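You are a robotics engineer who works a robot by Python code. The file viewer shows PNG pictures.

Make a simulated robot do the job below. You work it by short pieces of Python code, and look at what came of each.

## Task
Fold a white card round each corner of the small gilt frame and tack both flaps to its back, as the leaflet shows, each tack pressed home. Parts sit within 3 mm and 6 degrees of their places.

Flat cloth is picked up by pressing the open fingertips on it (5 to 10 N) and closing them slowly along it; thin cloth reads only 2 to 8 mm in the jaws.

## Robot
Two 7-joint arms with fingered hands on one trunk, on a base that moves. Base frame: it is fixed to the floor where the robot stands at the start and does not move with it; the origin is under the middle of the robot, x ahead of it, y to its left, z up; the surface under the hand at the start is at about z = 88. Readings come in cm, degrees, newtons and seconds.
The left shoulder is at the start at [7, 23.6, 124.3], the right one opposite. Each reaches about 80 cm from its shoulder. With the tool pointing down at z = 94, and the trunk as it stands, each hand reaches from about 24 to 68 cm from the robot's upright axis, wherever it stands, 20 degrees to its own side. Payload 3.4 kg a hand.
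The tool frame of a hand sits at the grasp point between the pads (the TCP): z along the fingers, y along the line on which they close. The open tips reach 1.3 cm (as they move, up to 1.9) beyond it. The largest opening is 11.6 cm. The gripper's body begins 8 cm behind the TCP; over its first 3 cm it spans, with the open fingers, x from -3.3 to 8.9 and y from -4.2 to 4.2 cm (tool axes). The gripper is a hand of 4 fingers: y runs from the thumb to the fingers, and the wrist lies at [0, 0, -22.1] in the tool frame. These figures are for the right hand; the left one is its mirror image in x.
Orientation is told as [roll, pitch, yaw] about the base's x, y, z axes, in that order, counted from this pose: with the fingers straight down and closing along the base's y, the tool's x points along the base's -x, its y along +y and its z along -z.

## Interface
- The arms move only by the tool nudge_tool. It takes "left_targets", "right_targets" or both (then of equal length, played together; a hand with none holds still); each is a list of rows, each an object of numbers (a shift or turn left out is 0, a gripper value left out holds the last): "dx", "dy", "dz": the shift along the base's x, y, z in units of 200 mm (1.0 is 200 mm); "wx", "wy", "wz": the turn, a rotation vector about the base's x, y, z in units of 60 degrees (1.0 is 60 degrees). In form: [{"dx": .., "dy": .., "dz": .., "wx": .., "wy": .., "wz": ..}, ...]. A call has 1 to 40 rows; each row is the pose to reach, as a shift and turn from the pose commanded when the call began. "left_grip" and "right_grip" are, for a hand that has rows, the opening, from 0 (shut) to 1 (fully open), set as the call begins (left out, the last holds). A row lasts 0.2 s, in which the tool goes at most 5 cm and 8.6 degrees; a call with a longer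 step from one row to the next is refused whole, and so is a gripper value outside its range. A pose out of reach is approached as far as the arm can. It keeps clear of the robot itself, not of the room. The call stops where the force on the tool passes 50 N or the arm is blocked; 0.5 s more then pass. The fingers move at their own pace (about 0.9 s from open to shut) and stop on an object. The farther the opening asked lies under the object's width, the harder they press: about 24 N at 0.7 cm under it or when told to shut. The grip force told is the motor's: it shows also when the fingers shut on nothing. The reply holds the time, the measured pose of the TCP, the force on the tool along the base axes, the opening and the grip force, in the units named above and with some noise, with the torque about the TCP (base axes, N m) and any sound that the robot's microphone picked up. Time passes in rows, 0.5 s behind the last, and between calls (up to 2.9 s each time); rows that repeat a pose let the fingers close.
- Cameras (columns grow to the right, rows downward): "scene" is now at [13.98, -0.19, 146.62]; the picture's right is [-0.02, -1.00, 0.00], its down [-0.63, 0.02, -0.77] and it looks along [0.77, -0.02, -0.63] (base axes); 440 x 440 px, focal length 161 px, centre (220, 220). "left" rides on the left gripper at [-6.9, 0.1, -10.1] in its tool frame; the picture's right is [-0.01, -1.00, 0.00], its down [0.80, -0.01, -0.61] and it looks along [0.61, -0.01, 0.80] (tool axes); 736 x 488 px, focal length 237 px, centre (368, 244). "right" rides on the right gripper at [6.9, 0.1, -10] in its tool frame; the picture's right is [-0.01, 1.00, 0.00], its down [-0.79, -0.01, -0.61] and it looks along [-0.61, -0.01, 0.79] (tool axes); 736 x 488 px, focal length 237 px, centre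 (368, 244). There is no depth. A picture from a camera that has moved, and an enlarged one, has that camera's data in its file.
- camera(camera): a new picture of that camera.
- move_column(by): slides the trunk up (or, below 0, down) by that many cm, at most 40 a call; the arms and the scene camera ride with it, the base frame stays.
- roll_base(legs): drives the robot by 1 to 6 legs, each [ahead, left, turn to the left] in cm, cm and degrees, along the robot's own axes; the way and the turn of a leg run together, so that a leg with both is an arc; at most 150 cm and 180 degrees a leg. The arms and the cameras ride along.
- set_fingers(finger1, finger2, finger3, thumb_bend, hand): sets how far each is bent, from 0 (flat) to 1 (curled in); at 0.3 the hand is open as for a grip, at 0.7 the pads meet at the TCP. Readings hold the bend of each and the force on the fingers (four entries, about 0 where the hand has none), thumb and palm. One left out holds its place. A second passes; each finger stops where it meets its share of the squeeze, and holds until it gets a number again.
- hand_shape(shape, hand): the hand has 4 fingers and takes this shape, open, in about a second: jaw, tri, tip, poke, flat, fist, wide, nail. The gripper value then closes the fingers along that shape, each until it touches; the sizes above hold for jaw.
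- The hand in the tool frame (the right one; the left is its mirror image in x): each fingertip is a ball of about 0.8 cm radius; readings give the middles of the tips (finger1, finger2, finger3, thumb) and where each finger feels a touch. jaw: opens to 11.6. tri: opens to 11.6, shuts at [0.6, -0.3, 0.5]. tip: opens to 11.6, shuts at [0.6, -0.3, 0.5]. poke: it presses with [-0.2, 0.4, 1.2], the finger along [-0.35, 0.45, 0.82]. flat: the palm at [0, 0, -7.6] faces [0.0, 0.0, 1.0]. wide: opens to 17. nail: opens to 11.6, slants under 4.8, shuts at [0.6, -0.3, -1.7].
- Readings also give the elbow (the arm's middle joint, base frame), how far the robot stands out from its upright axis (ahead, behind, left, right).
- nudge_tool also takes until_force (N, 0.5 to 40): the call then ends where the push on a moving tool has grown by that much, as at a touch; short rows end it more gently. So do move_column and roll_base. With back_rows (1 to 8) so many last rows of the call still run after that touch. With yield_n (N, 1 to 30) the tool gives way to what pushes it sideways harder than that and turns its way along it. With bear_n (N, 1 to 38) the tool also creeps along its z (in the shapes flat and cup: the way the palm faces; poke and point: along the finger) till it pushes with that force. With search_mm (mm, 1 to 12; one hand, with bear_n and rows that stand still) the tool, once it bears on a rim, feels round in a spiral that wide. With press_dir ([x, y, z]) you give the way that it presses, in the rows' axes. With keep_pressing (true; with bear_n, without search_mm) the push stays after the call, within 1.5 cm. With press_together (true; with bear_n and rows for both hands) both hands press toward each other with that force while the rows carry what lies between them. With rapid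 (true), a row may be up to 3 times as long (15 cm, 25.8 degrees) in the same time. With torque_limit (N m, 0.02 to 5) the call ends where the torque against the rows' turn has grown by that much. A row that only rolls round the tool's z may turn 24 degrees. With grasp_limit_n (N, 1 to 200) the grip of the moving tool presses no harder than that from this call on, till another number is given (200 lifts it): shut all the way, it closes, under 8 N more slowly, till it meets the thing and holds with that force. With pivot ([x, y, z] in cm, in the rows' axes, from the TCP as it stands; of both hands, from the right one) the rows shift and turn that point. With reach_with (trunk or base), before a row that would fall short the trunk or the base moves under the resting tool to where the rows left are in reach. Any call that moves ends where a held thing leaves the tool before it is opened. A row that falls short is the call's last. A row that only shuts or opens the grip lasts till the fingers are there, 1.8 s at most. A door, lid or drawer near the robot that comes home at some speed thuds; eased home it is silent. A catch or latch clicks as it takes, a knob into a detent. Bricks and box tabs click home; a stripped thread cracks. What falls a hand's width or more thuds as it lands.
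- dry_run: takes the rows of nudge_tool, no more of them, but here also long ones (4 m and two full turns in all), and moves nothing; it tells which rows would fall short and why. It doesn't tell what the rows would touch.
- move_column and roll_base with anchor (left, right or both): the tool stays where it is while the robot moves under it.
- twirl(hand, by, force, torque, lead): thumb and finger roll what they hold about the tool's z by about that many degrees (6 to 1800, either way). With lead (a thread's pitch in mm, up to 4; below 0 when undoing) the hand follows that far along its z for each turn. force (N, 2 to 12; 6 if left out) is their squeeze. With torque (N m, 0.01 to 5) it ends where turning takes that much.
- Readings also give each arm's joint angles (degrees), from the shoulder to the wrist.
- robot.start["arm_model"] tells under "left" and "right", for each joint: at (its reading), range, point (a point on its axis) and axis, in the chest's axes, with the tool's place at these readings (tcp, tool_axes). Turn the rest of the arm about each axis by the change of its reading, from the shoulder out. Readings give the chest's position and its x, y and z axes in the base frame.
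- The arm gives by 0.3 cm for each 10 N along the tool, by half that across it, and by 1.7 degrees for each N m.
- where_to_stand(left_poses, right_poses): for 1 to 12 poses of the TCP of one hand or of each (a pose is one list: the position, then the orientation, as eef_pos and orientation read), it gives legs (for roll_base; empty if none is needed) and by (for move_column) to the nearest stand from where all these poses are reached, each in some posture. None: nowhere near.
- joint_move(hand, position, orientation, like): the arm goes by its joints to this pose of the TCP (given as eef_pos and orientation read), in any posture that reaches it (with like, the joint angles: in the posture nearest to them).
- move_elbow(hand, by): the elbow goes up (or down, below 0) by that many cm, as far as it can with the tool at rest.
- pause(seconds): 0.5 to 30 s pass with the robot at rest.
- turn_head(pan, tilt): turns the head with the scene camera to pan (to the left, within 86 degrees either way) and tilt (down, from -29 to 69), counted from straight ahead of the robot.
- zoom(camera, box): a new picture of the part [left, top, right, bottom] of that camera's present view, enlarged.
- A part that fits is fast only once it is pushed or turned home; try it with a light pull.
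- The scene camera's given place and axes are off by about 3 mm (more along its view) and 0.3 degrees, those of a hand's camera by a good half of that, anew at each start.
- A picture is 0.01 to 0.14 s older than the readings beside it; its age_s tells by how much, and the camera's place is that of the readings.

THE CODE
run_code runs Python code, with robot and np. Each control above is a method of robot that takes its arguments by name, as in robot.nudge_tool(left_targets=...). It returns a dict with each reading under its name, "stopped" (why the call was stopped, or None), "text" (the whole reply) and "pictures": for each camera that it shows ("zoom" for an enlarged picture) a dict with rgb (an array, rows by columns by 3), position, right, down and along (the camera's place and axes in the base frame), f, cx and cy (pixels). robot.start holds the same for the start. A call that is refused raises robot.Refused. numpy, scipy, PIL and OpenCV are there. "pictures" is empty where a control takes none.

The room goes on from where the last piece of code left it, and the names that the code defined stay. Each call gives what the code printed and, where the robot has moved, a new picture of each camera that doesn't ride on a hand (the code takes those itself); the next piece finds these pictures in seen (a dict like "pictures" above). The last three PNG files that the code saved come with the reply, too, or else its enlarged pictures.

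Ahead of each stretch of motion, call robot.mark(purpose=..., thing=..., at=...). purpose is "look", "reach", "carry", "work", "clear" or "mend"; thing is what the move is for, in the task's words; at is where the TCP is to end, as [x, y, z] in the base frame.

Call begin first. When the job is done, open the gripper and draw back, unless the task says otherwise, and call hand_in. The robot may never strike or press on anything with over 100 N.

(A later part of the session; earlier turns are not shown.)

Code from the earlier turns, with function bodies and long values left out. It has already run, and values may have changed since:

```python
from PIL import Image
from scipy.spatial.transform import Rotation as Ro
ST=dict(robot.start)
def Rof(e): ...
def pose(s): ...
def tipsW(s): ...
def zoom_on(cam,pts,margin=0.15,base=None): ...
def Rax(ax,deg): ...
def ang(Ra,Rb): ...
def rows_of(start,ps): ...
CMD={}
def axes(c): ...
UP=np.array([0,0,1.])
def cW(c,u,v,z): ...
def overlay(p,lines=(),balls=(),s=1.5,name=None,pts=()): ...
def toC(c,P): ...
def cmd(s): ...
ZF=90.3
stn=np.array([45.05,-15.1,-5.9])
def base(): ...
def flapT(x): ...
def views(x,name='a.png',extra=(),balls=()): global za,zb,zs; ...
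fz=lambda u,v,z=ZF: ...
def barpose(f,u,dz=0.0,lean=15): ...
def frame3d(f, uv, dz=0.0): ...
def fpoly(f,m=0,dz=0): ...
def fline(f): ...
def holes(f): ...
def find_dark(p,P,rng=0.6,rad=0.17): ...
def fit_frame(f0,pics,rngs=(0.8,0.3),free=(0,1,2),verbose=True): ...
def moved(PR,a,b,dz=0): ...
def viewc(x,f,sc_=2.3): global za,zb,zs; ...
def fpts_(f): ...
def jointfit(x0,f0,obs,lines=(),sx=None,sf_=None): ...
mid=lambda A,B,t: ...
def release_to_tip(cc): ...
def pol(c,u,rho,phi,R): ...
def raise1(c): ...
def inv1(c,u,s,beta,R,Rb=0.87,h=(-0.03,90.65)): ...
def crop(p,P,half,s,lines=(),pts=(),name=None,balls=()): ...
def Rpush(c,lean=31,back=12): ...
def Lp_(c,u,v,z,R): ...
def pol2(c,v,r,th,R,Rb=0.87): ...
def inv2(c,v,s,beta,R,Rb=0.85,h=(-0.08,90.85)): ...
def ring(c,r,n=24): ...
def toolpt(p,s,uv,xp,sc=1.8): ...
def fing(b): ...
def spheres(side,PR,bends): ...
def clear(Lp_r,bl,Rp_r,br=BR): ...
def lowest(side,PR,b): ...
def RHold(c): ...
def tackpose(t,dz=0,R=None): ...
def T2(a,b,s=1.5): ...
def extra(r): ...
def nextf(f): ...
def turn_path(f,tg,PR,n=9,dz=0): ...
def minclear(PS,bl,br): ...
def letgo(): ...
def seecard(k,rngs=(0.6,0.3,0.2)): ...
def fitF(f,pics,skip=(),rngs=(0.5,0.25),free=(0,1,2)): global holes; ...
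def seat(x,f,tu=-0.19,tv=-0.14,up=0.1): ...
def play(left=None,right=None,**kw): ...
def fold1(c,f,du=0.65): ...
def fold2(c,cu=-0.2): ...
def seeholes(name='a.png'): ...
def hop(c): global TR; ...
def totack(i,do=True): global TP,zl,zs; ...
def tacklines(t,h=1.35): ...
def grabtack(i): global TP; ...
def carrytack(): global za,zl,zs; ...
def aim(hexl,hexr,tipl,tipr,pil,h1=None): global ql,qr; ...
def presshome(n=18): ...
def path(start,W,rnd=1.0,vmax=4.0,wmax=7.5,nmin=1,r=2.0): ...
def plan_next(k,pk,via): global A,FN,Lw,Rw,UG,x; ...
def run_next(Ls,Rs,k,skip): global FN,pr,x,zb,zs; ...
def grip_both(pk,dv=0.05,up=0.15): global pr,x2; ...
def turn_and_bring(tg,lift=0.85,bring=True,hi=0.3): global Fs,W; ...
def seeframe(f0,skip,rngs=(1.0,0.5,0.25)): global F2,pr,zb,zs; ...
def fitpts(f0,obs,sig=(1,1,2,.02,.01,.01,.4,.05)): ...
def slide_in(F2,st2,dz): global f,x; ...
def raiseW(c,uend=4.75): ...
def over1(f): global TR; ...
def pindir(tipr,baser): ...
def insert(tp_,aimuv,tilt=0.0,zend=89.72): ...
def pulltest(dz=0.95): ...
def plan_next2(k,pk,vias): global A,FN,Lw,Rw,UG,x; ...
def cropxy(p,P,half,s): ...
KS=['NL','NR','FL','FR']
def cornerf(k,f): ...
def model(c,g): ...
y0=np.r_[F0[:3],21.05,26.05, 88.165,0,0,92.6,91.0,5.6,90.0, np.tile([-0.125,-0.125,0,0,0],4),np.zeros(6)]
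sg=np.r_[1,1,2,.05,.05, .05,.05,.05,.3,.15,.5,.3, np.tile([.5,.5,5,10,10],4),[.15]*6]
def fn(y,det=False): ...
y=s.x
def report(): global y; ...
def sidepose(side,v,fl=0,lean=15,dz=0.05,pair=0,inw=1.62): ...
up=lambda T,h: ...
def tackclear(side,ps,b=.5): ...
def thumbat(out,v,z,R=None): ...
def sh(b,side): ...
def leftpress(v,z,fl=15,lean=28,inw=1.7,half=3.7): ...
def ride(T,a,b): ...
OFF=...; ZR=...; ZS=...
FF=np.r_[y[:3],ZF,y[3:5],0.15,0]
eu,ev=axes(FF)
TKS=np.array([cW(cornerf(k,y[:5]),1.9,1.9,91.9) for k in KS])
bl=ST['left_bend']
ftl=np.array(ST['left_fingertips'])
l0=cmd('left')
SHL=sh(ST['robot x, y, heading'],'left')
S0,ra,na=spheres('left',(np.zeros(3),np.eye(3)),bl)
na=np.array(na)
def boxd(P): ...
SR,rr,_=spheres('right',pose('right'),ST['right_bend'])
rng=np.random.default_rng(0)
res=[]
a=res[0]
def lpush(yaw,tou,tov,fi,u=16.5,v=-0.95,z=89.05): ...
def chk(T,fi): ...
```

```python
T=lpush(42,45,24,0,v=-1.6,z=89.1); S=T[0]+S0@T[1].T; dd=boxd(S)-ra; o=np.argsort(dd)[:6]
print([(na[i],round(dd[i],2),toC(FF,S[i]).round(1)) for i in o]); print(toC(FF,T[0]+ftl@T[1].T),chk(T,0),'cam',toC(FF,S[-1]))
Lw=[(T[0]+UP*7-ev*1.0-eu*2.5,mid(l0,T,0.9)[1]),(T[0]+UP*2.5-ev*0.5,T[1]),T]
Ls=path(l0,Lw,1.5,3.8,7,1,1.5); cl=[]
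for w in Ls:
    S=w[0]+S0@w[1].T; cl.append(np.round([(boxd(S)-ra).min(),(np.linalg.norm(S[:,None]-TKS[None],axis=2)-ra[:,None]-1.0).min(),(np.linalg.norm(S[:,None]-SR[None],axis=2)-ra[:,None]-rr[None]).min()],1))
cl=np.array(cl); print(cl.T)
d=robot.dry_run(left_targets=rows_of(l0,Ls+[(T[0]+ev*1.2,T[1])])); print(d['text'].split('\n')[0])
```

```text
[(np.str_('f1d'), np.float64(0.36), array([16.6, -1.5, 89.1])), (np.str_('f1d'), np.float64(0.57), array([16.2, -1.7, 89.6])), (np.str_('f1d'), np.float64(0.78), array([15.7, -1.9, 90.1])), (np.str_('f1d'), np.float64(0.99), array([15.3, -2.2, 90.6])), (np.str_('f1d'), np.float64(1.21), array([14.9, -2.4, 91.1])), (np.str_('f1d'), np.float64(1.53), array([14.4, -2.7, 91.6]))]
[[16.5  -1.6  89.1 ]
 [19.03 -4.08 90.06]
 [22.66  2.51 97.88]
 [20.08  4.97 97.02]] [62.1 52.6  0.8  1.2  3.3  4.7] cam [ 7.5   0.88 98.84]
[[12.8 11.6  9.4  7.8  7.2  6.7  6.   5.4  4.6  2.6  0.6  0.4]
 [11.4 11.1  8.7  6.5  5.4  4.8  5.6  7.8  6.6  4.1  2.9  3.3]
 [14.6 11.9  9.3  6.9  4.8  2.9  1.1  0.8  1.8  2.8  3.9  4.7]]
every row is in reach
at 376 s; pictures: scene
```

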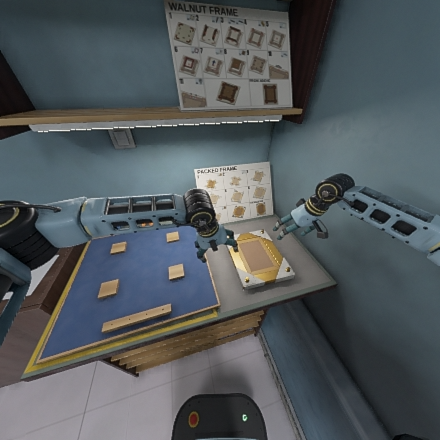

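```python
Lw=[(T[0]+UP*4.2-ev*3.0-eu*7,mid(l0,T,0.88)[1]),(T[0]+UP*1.3-ev*1.2-eu*0.7,T[1]),T]
Ls=path(l0,Lw,1.5,3.8,7,1,1.5); cl=[]
for w in Ls:
    S=w[0]+S0@w[1].T; cl.append(np.round([(boxd(S)-ra).min(),(np.linalg.norm(S[:,None]-TKS[None],axis=2)-ra[:,None]-1.0).min(),(np.linalg.norm(S[:,None]-SR[None],axis=2)-ra[:,None]-rr[None]).min()],1))
cl=np.array(cl); print(cl.T)
d=robot.dry_run(left_targets=rows_of(l0,Ls+[(T[0]+ev*1.2,T[1])])); print(d['text'].split('\n')[0])
if 'every row' in d['text'] and cl[:,2].min()>2.5 and cl[:,1].min()>1.5 and cl[:-2,0].min()>1.0:
    robot.mark(purpose='mend',thing='white card on the near right corner',at=list(map(float,T[0]+ev*0.9)))
    r=play(Ls); print(toC(FF,tipsW('left')))
    Hn=cW(FF[:3],16,0,89.5); overlay(zoom_on('left',[cW(FF[:3],11,-2,88),cW(FF[:3],21,2,91)],0.1),s=1.6,name='a.png'); _=crop(zoom_on('scene',[Hn],0),Hn,500,4,name='b.png')
```

```text
[[12.6 11.6  9.1  7.   5.7  4.7  3.8  3.4  3.2  2.3  1.1  0.4]
 [11.3 10.6  8.7  6.3  4.7  2.9  3.1  5.1  7.4  6.   3.9  3.3]
 [14.8 12.5 10.5  8.6  7.2  5.8  4.8  4.5  4.6  4.7  4.5  4.7]]
every row is in reach
t 379.1 stopped None
  left [43.76, -33.65, 94.34] [-47.8, 14.7, 38.1] F [0.4, -0.4, 0.3] w 9.19 gf 0.1 ff [0.0, 0.0, 0.0, 0.1, 0.1, 0.0] elbow [40.62, 11.17, 115.65] q [70.2, -17.1, -99.5, 63.2, -148.4, 44.9, 80.5]
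[]
[[16.53 -1.43 89.59]
 [19.06 -3.92 90.53]
 [22.77  2.64 98.34]
 [20.19  5.11 97.5 ]]
at 379 s; pictures: scene, a.png, b.png
```

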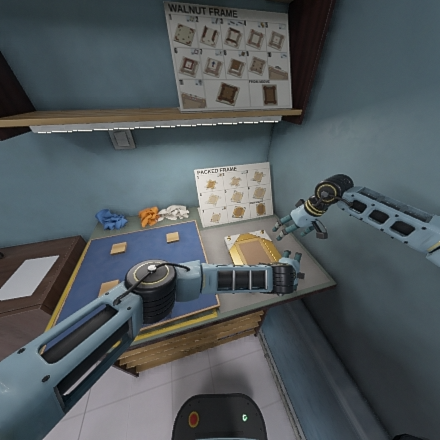

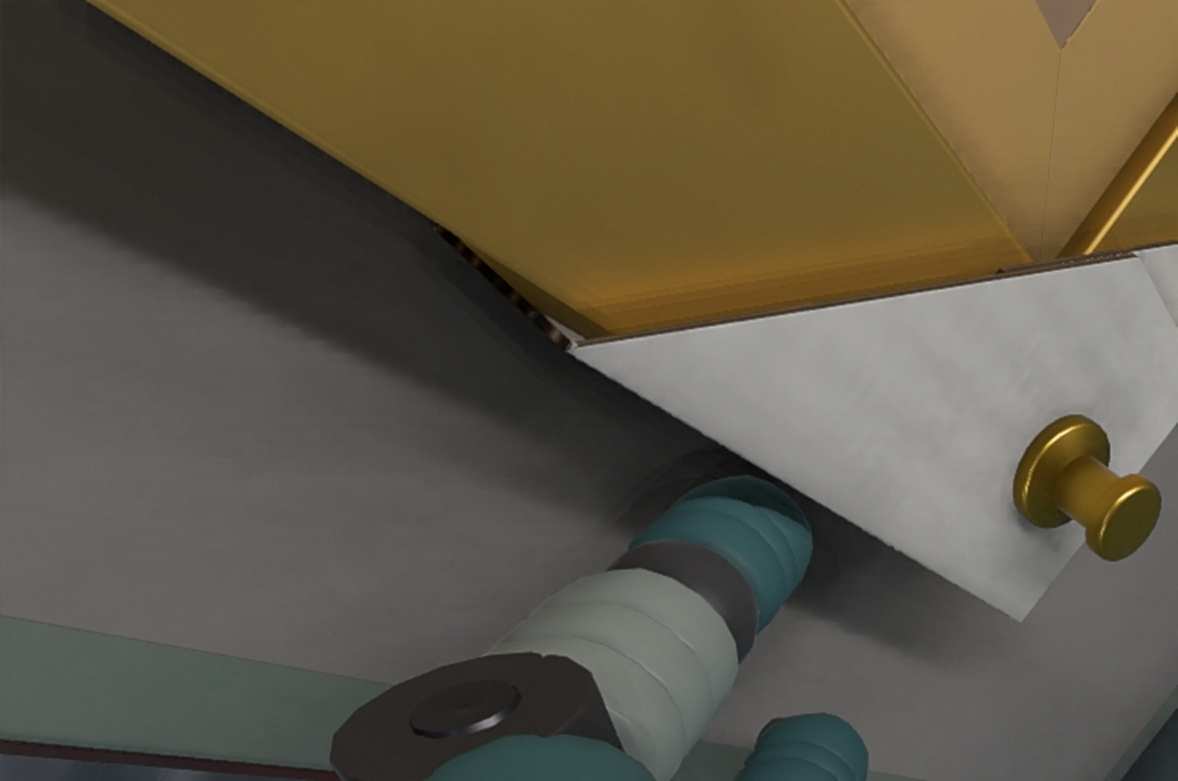

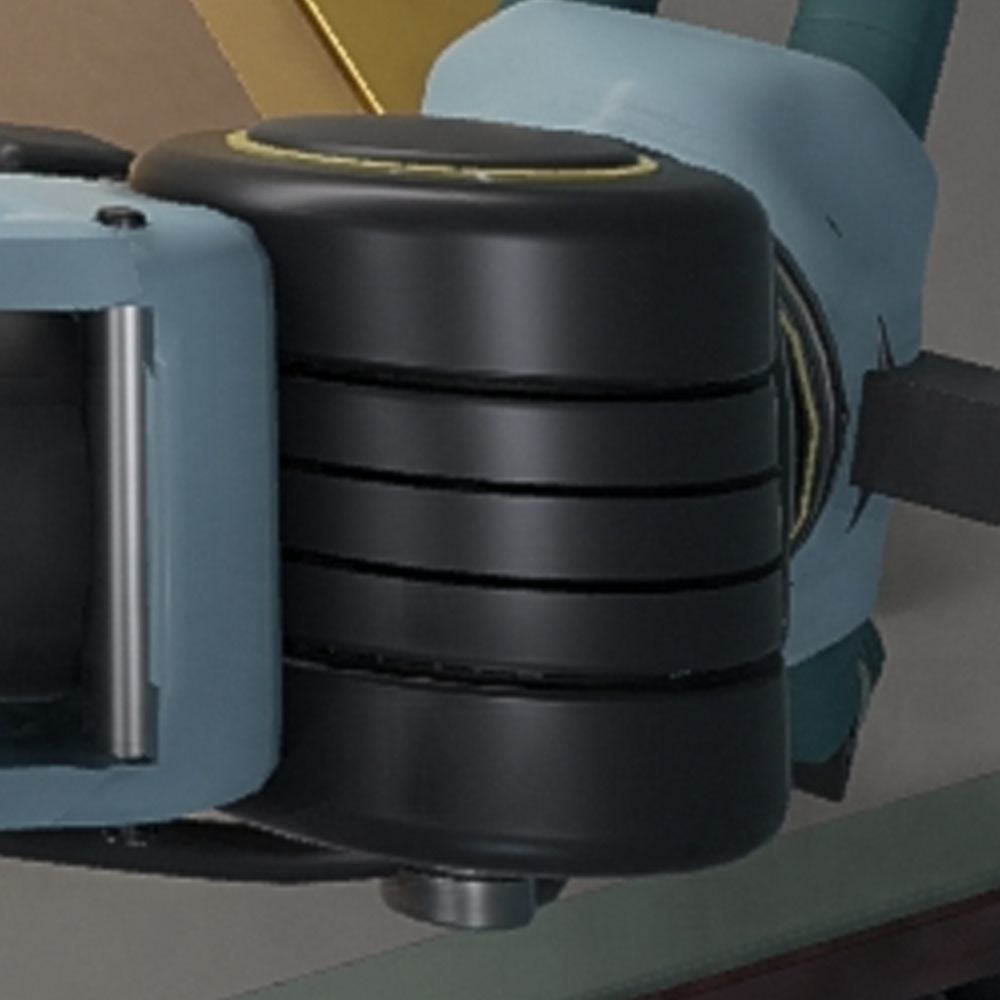

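```python
CMD.pop('left',None); l0=cmd('left')
Ls=[(l0[0]+ev*a-UP*b,l0[1]) for a,b in ((0.0,0.35),(0.15,0.48),(0.35,0.48),(0.52,0.48),(0.67,0.48),(0.8,0.48),(0.9,0.48))]
r=play(Ls,until_force=4); print(toC(FF,tipsW('left'))[0],r['left_touch'])
_=overlay(zoom_on('left',[cW(FF[:3],11,-2,88),cW(FF[:3],21,2,91)],0.1),s=1.6,name='a.png')
_=overlay(zoom_on('right',[cW(FF[:3],12,26,90),cW(FF[:3],21.5,17,90),cW(FF[:3],21.5,27,92)],0.1),s=1.6,name='c.png')
```

```text
t 381.2 stopped None
  left [44.57, -33.7, 93.99] [-47.7, 14.9, 38.1] F [-3.0, 0.1, 0.7] w 9.22 gf 0.1 ff [2.6, 0.1, 0.0, 0.1, 0.0, 0.1] elbow [40.95, 11.47, 115.37] q [69.7, -17.3, -99.4, 60.9, -147.6, 43.2, 79.0]
[]
[16.39 -0.69 89.21] [[-2.32, 5.23, 0.75], None, None, None]
at 381 s; pictures: scene, a.png, c.png
```

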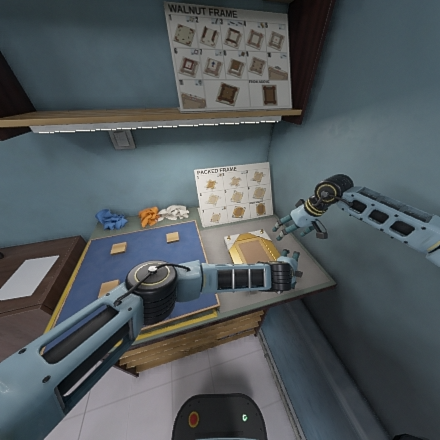

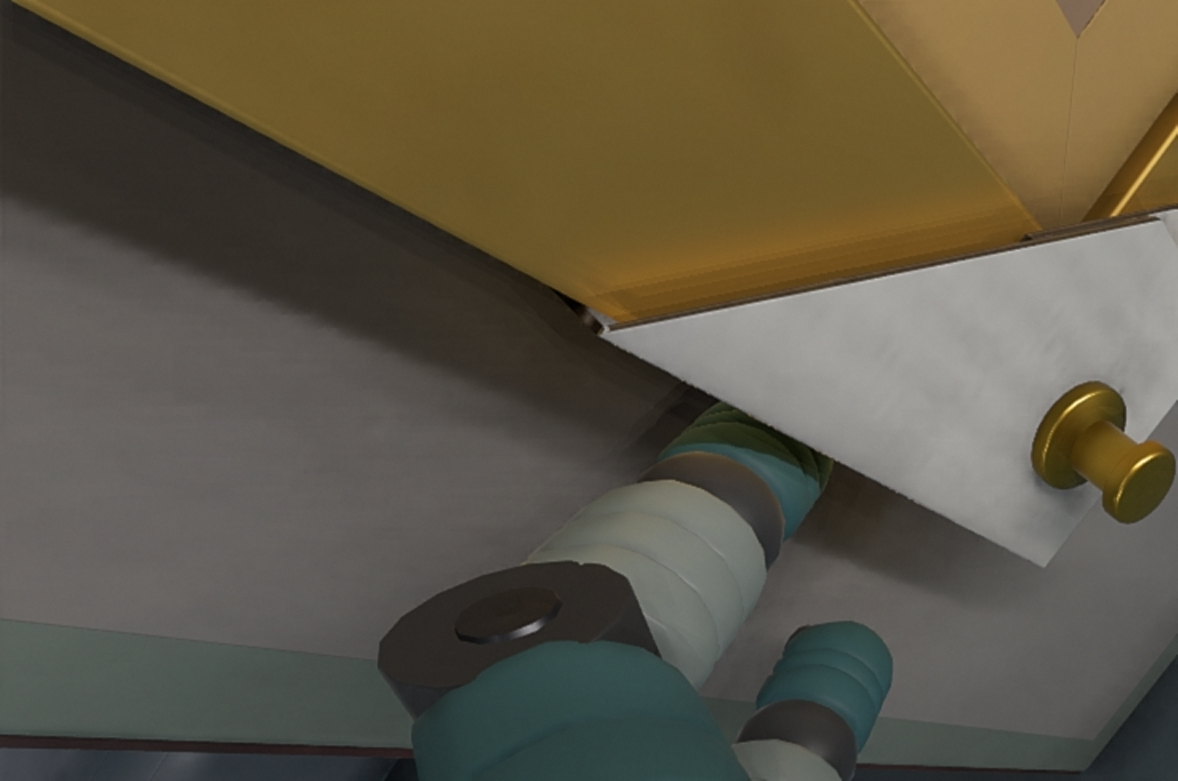

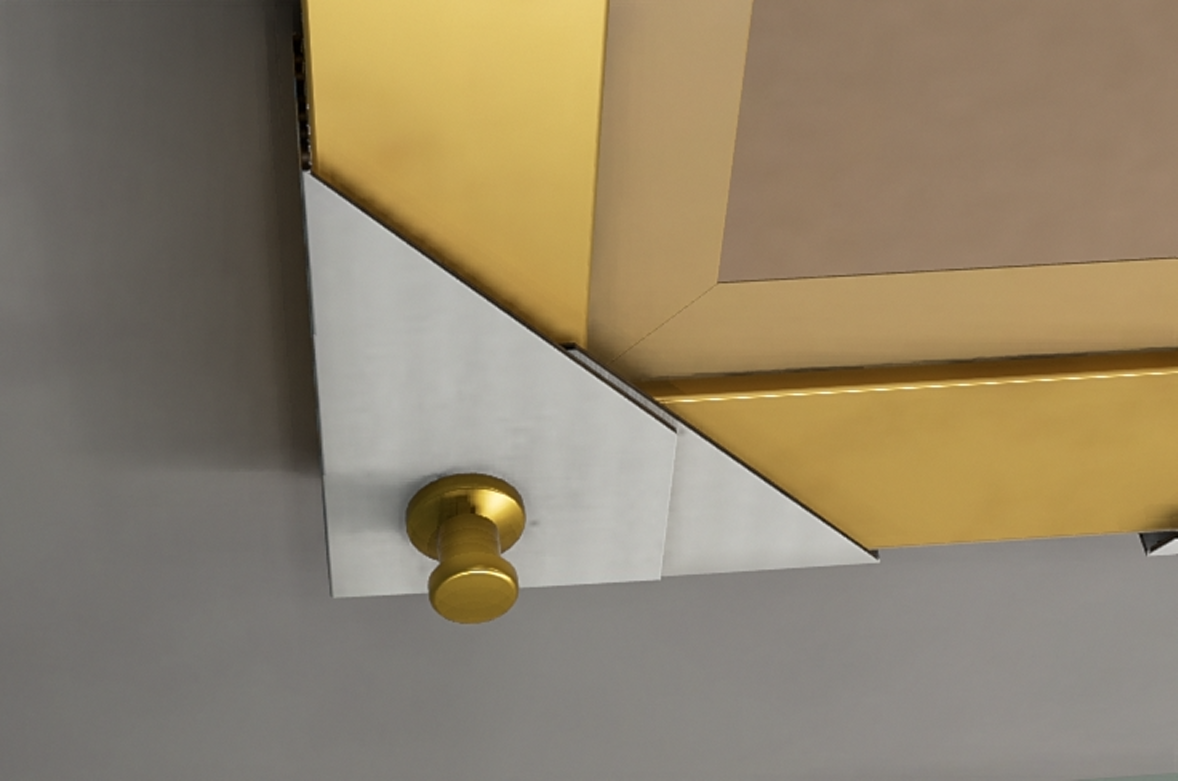

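```python
l0=cmd('left'); LE2=(np.array([44.,6.,104.]),Rof([-10,0,25]))
Lw=[(l0[0]-ev*1.3+UP*0.6,l0[1]),(l0[0]+UP*4.2-ev*3.8-eu*7,mid(l0,LE2,0.12)[1]),LE2]
Ls=path(l0,Lw,1.0,3.8,7,1,1.5); cl=[]
for w in Ls:
    S=w[0]+S0@w[1].T; cl.append(np.round([(boxd(S)-ra).min(),(np.linalg.norm(S[:,None]-TKS[None],axis=2)-ra[:,None]-1.0).min(),(np.linalg.norm(S[:,None]-SR[None],axis=2)-ra[:,None]-rr[None]).min(),(S[:,2]-ra).min()],1))
cl=np.array(cl); print(cl.T)
d=robot.dry_run(left_targets=rows_of(l0,Ls)); print(d['text'].split('\n')[0])
if 'every row' in d['text'] and cl[:,2].min()>2.5 and cl[:,1].min()>1.5 and cl[2:,0].min()>1.0:
    robot.mark(purpose='clear',thing='white card',at=list(map(float,LE2[0])))
    r=play(Ls)
    for k,(u,v) in dict(NL=(3.5,3.5),NR=(17.5,3.5),FL=(3.5,22.5),FR=(17.5,22.5)).items(): ZS[k]=zoom_on('scene',[cW(FF[:3],u,v,90.0)],0)
    for k,(u,v),n in (('NL',(3,3),'a.png'),('NR',(18,3),'b.png'),('FL',(3,23),'c.png')):
        im,OFF[k]=cropxy(ZS[k],cW(FF[:3],u,v,90),500,5); Image.fromarray(im).save(n)
```

```text
[[  0.3   1.8   3.4   4.5   5.2   6.1   8.3  11.2  12.1  13.4  15.3  17.7  18.9]
 [  3.2   5.6   7.9   6.2   5.4   6.6   8.7   9.6  11.1  13.   15.3  18.   19.3]
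 [  4.1   4.4   4.6   5.7   7.9  10.   12.6  15.5  18.6  21.8  25.   28.4  29.9]
 [ 89.   90.6  92.3  93.4  94.4  95.3  96.2  97.2  98.2  99.2 100.2 101.2 101.6]]
every row is in reach
t 384.4 stopped None
  left [44.01, 6.09, 104.0] [-10.0, 0.2, 25.3] F [0.2, -0.1, 0.8] w 9.2 gf 0.0 ff [0.0, 0.0, 0.0, 0.0, 0.0, 0.1] elbow [48.11, 39.55, 126.45] q [95.4, 47.6, -91.9, 133.8, -92.7, 81.3, 42.5]
[]
at 384 s; pictures: scene, a.png, b.png, c.png
```

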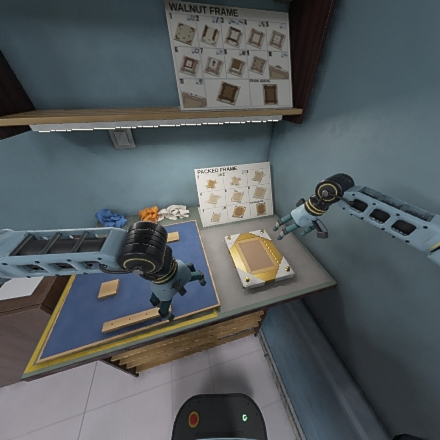

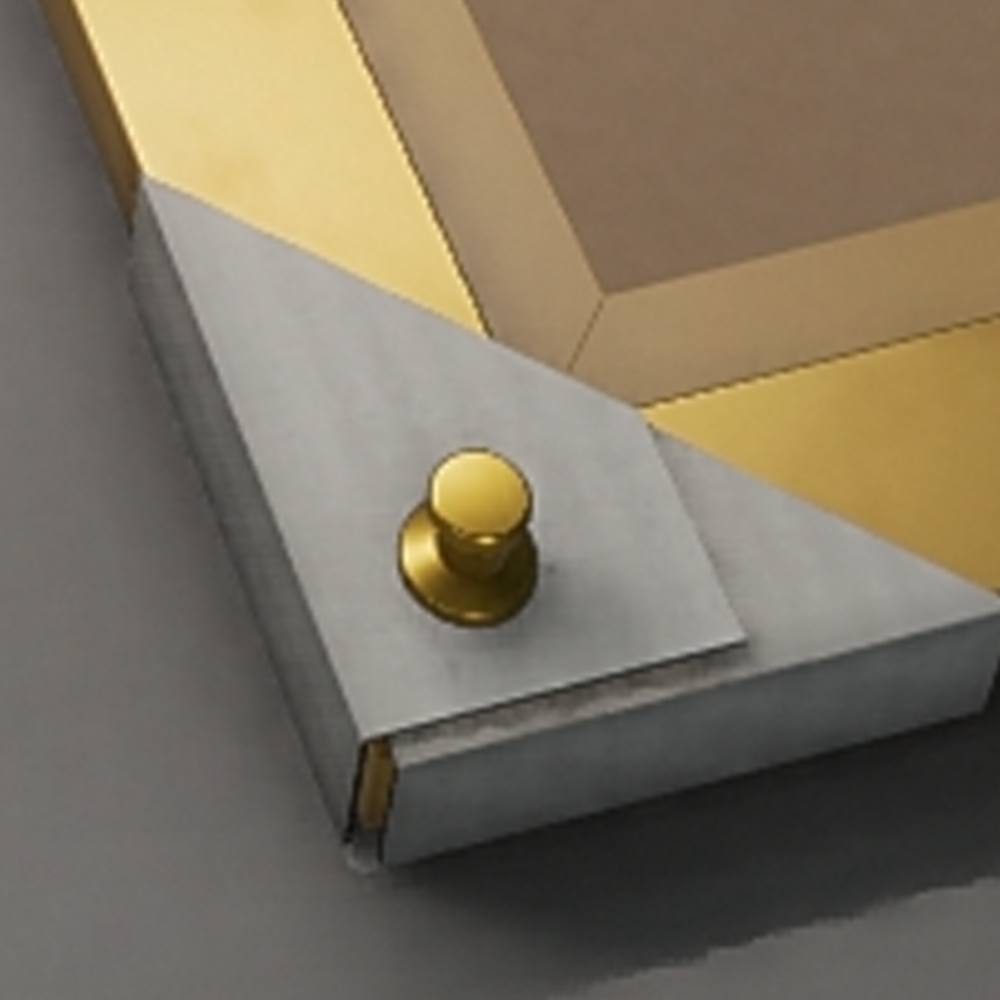

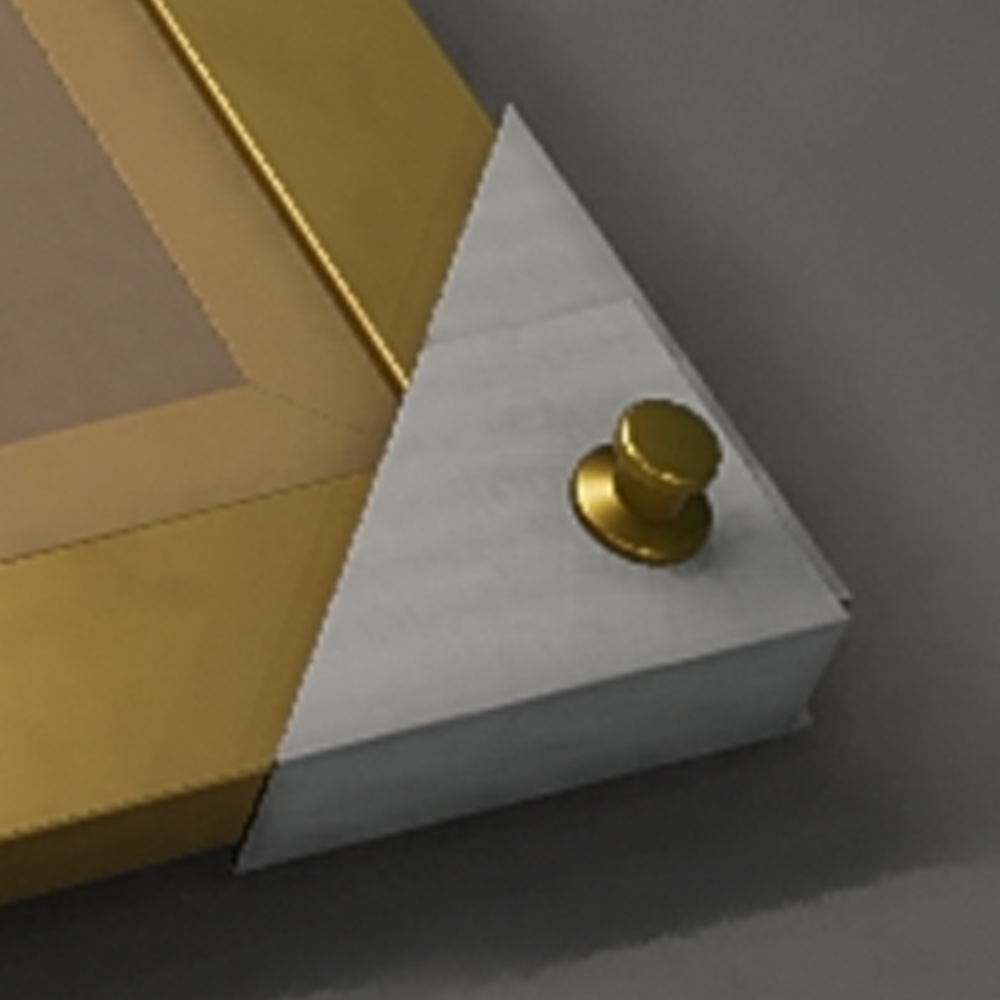

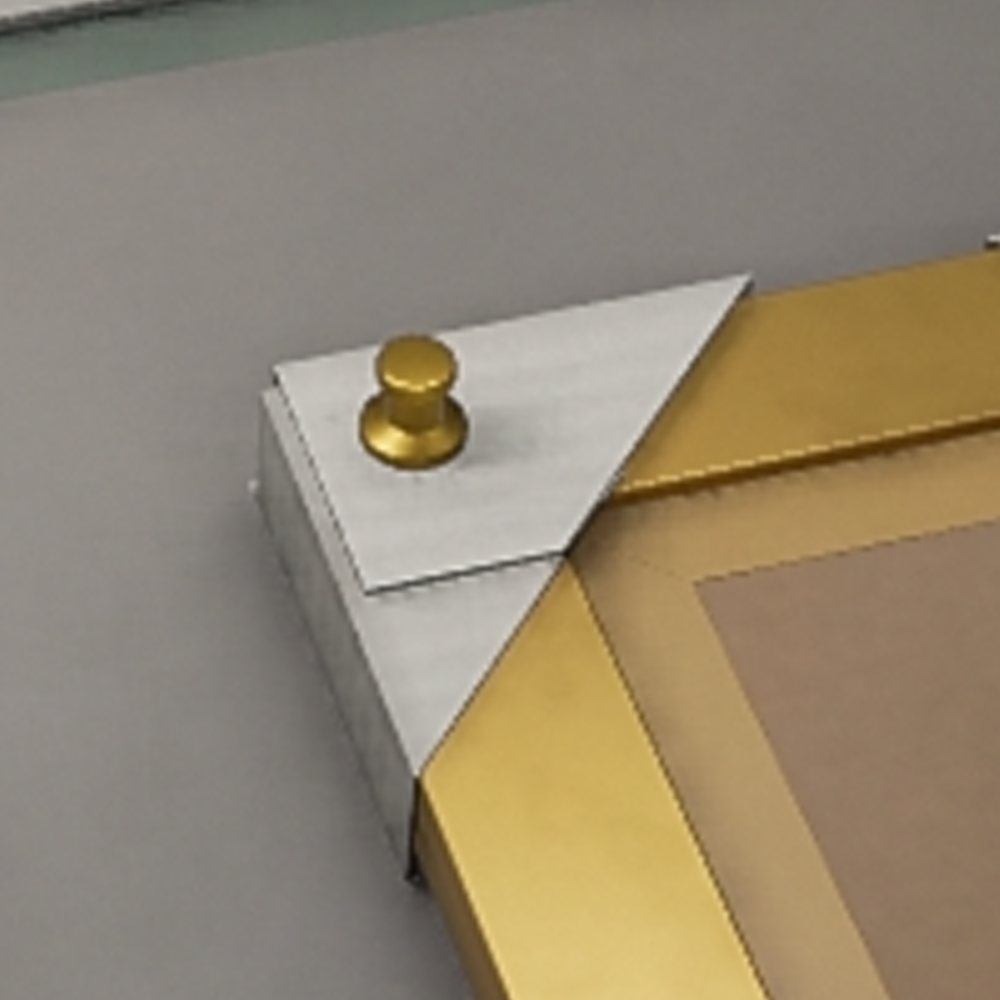

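```python
im,OFF['FR']=cropxy(ZS['FR'],cW(FF[:3],18,23,90),500,5); Image.fromarray(im).save('a.png')
ZR['FR']=zoom_on('right',[cW(FF[:3],12,26,90),cW(FF[:3],21.5,17,90),cW(FF[:3],21.5,27,92)],0.1); overlay(ZR['FR'],s=1.6,name='b.png')
_=overlay(zoom_on('scene',fpoly(FF),0.2),s=2.3,name='c.png')
```

```text
at 384 s; pictures: a.png, b.png, c.png
```

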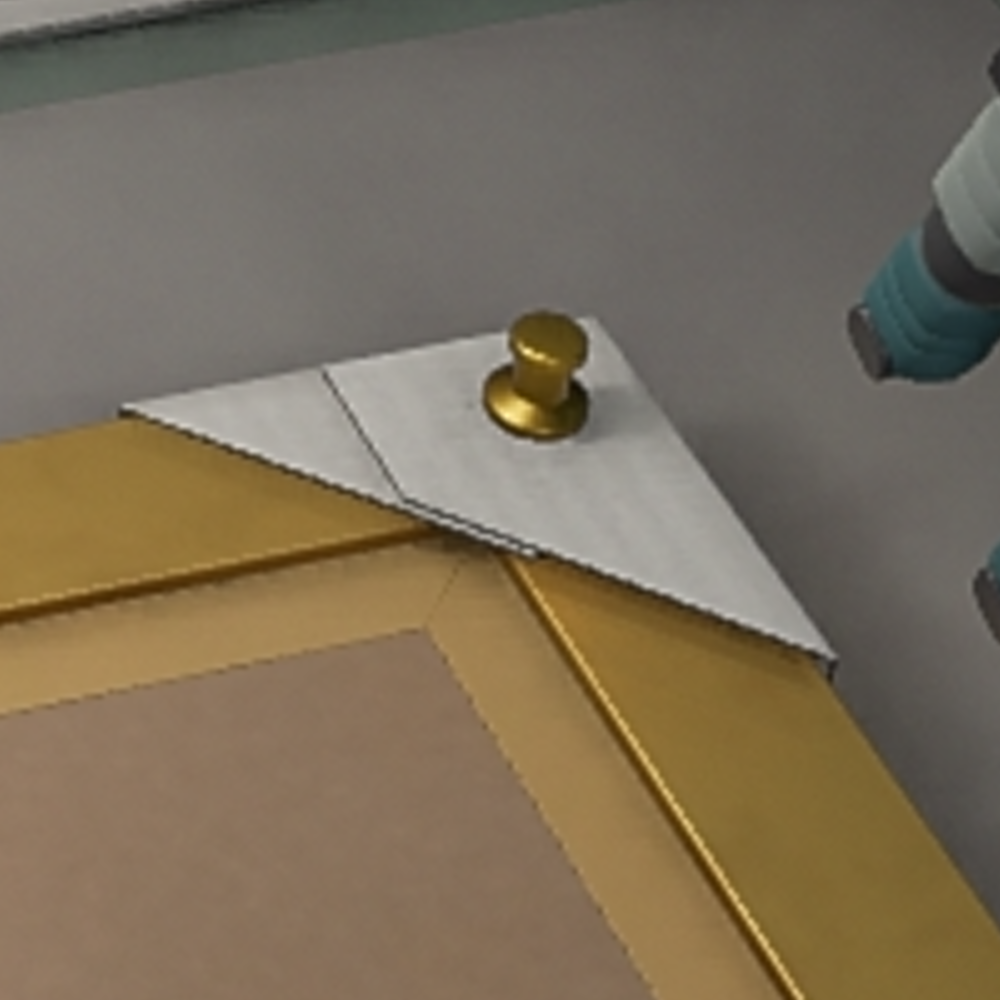

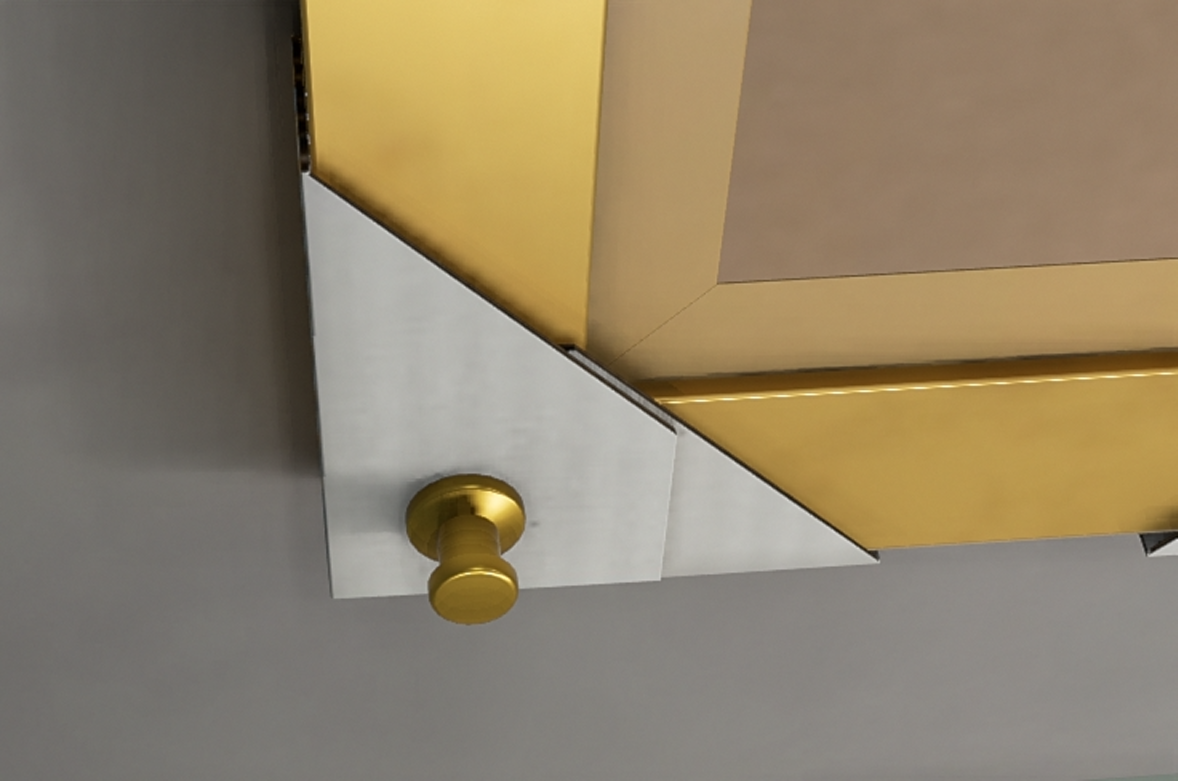

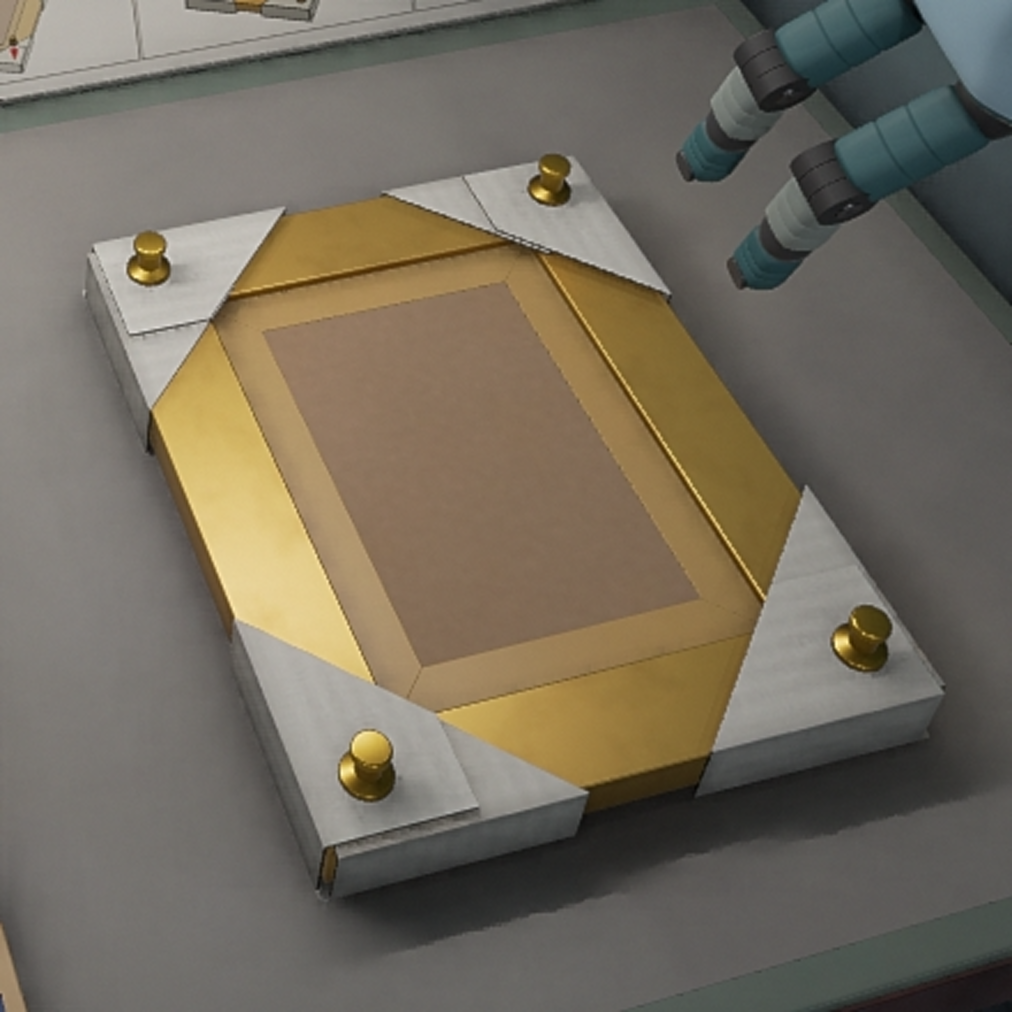

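```python
OB={'NL':[('s',dict(head=(480,491),col=(468,563),wo2=(143,177),wi2=(358,742),ti2=(748,640),to2=(643,412),wi1=(395,769),O=(358,877),U=(983,712),V=(131,288),tape=(605,297)))],
'NR':[('s',dict(head=(667,440),col=(640,504),wo1=(510,101),ti2=(631,297),to2=(428,342),wi2=(850,618),wo2=(278,765),V=(235,874),O=(812,725),wi1=(852,600),tape=(245,384)))],
'FL':[('s',dict(head=(416,361),col=(413,428),wi2=(274,366),wo2=(753,273),ti2=(368,591),to2=(566,549),wo1=(416,779),wi1=(263,394),U=(405,880),O=(249,487),tape=(694,583)))],
'FR':[('s',dict(head=(548,336),col=(535,399),wo1=(120,405),ti2=(324,366),to2=(404,497),wi2=(594,316),wo2=(837,657),tape=(426,627))),
      ('r',dict(head=(473,594),col=(465,518),wo2=(304,174),wi2=(332,598),ti2=(660,580),to2=(676,434),wo1=(879,561),V=(293,38),tape=(718,284)))]}
report(); print('frame centre now',cW(y[:3],10.5,13,0)[:2],'at start',cW(stn,10.5,13,0)[:2],'turn',round(y[2]-stn[2],1))
print(ST['left_gripper_width'],ST['right_gripper_width'],ST['left_eef_pos'],ST['right_eef_pos'],ST['right_wrist_force'])
```

```text
frame [ 45.81 -14.41  -6.6   21.01  26.01] g [88.15 -0.06  0.09 92.39 90.93  5.42 90.03] cams [ 0.14  0.1   0.09 -0.16 -0.11  0.23]
NL du,dv,yaw,wall leans [-0.13 -0.21 -0.54  0.41 -0.7 ] off {'O': array([-0.  , -0.09]), 'U': array([-0.  , -0.17]), 'V': array([ 0.08, -0.09])} base centre 0.12
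NR du,dv,yaw,wall leans [-0.17 -0.15 -0.67  0.74  0.3 ] off {'O': array([-0.05, -0.02]), 'U': array([-0.05, -0.12]), 'V': array([ 0.05, -0.02])} base centre 0.06
FL du,dv,yaw,wall leans [-0.01 -0.08  0.03  0.94 -0.35] off {'O': array([0.11, 0.04]), 'U': array([0.11, 0.05]), 'V': array([0.11, 0.04])} base centre 0.12
FR du,dv,yaw,wall leans [-0.05 -0.17  0.14  2.85 -0.4 ] off {'O': array([ 0.07, -0.04]), 'U': array([ 0.07, -0.02]), 'V': array([ 0.05, -0.04])} base centre 0.07
frame centre now [ 57.51 -26.34] at start [ 56.9  -26.88] turn -0.7
9.2 8.59 [44.01, 6.09, 104.0] [52.18, -35.87, 105.12] [0.2, 0.3, 0.4]
at 384 s; pictures: none, as the robot has not moved
```

Request:
hand_in()

```text
Handed in.
```

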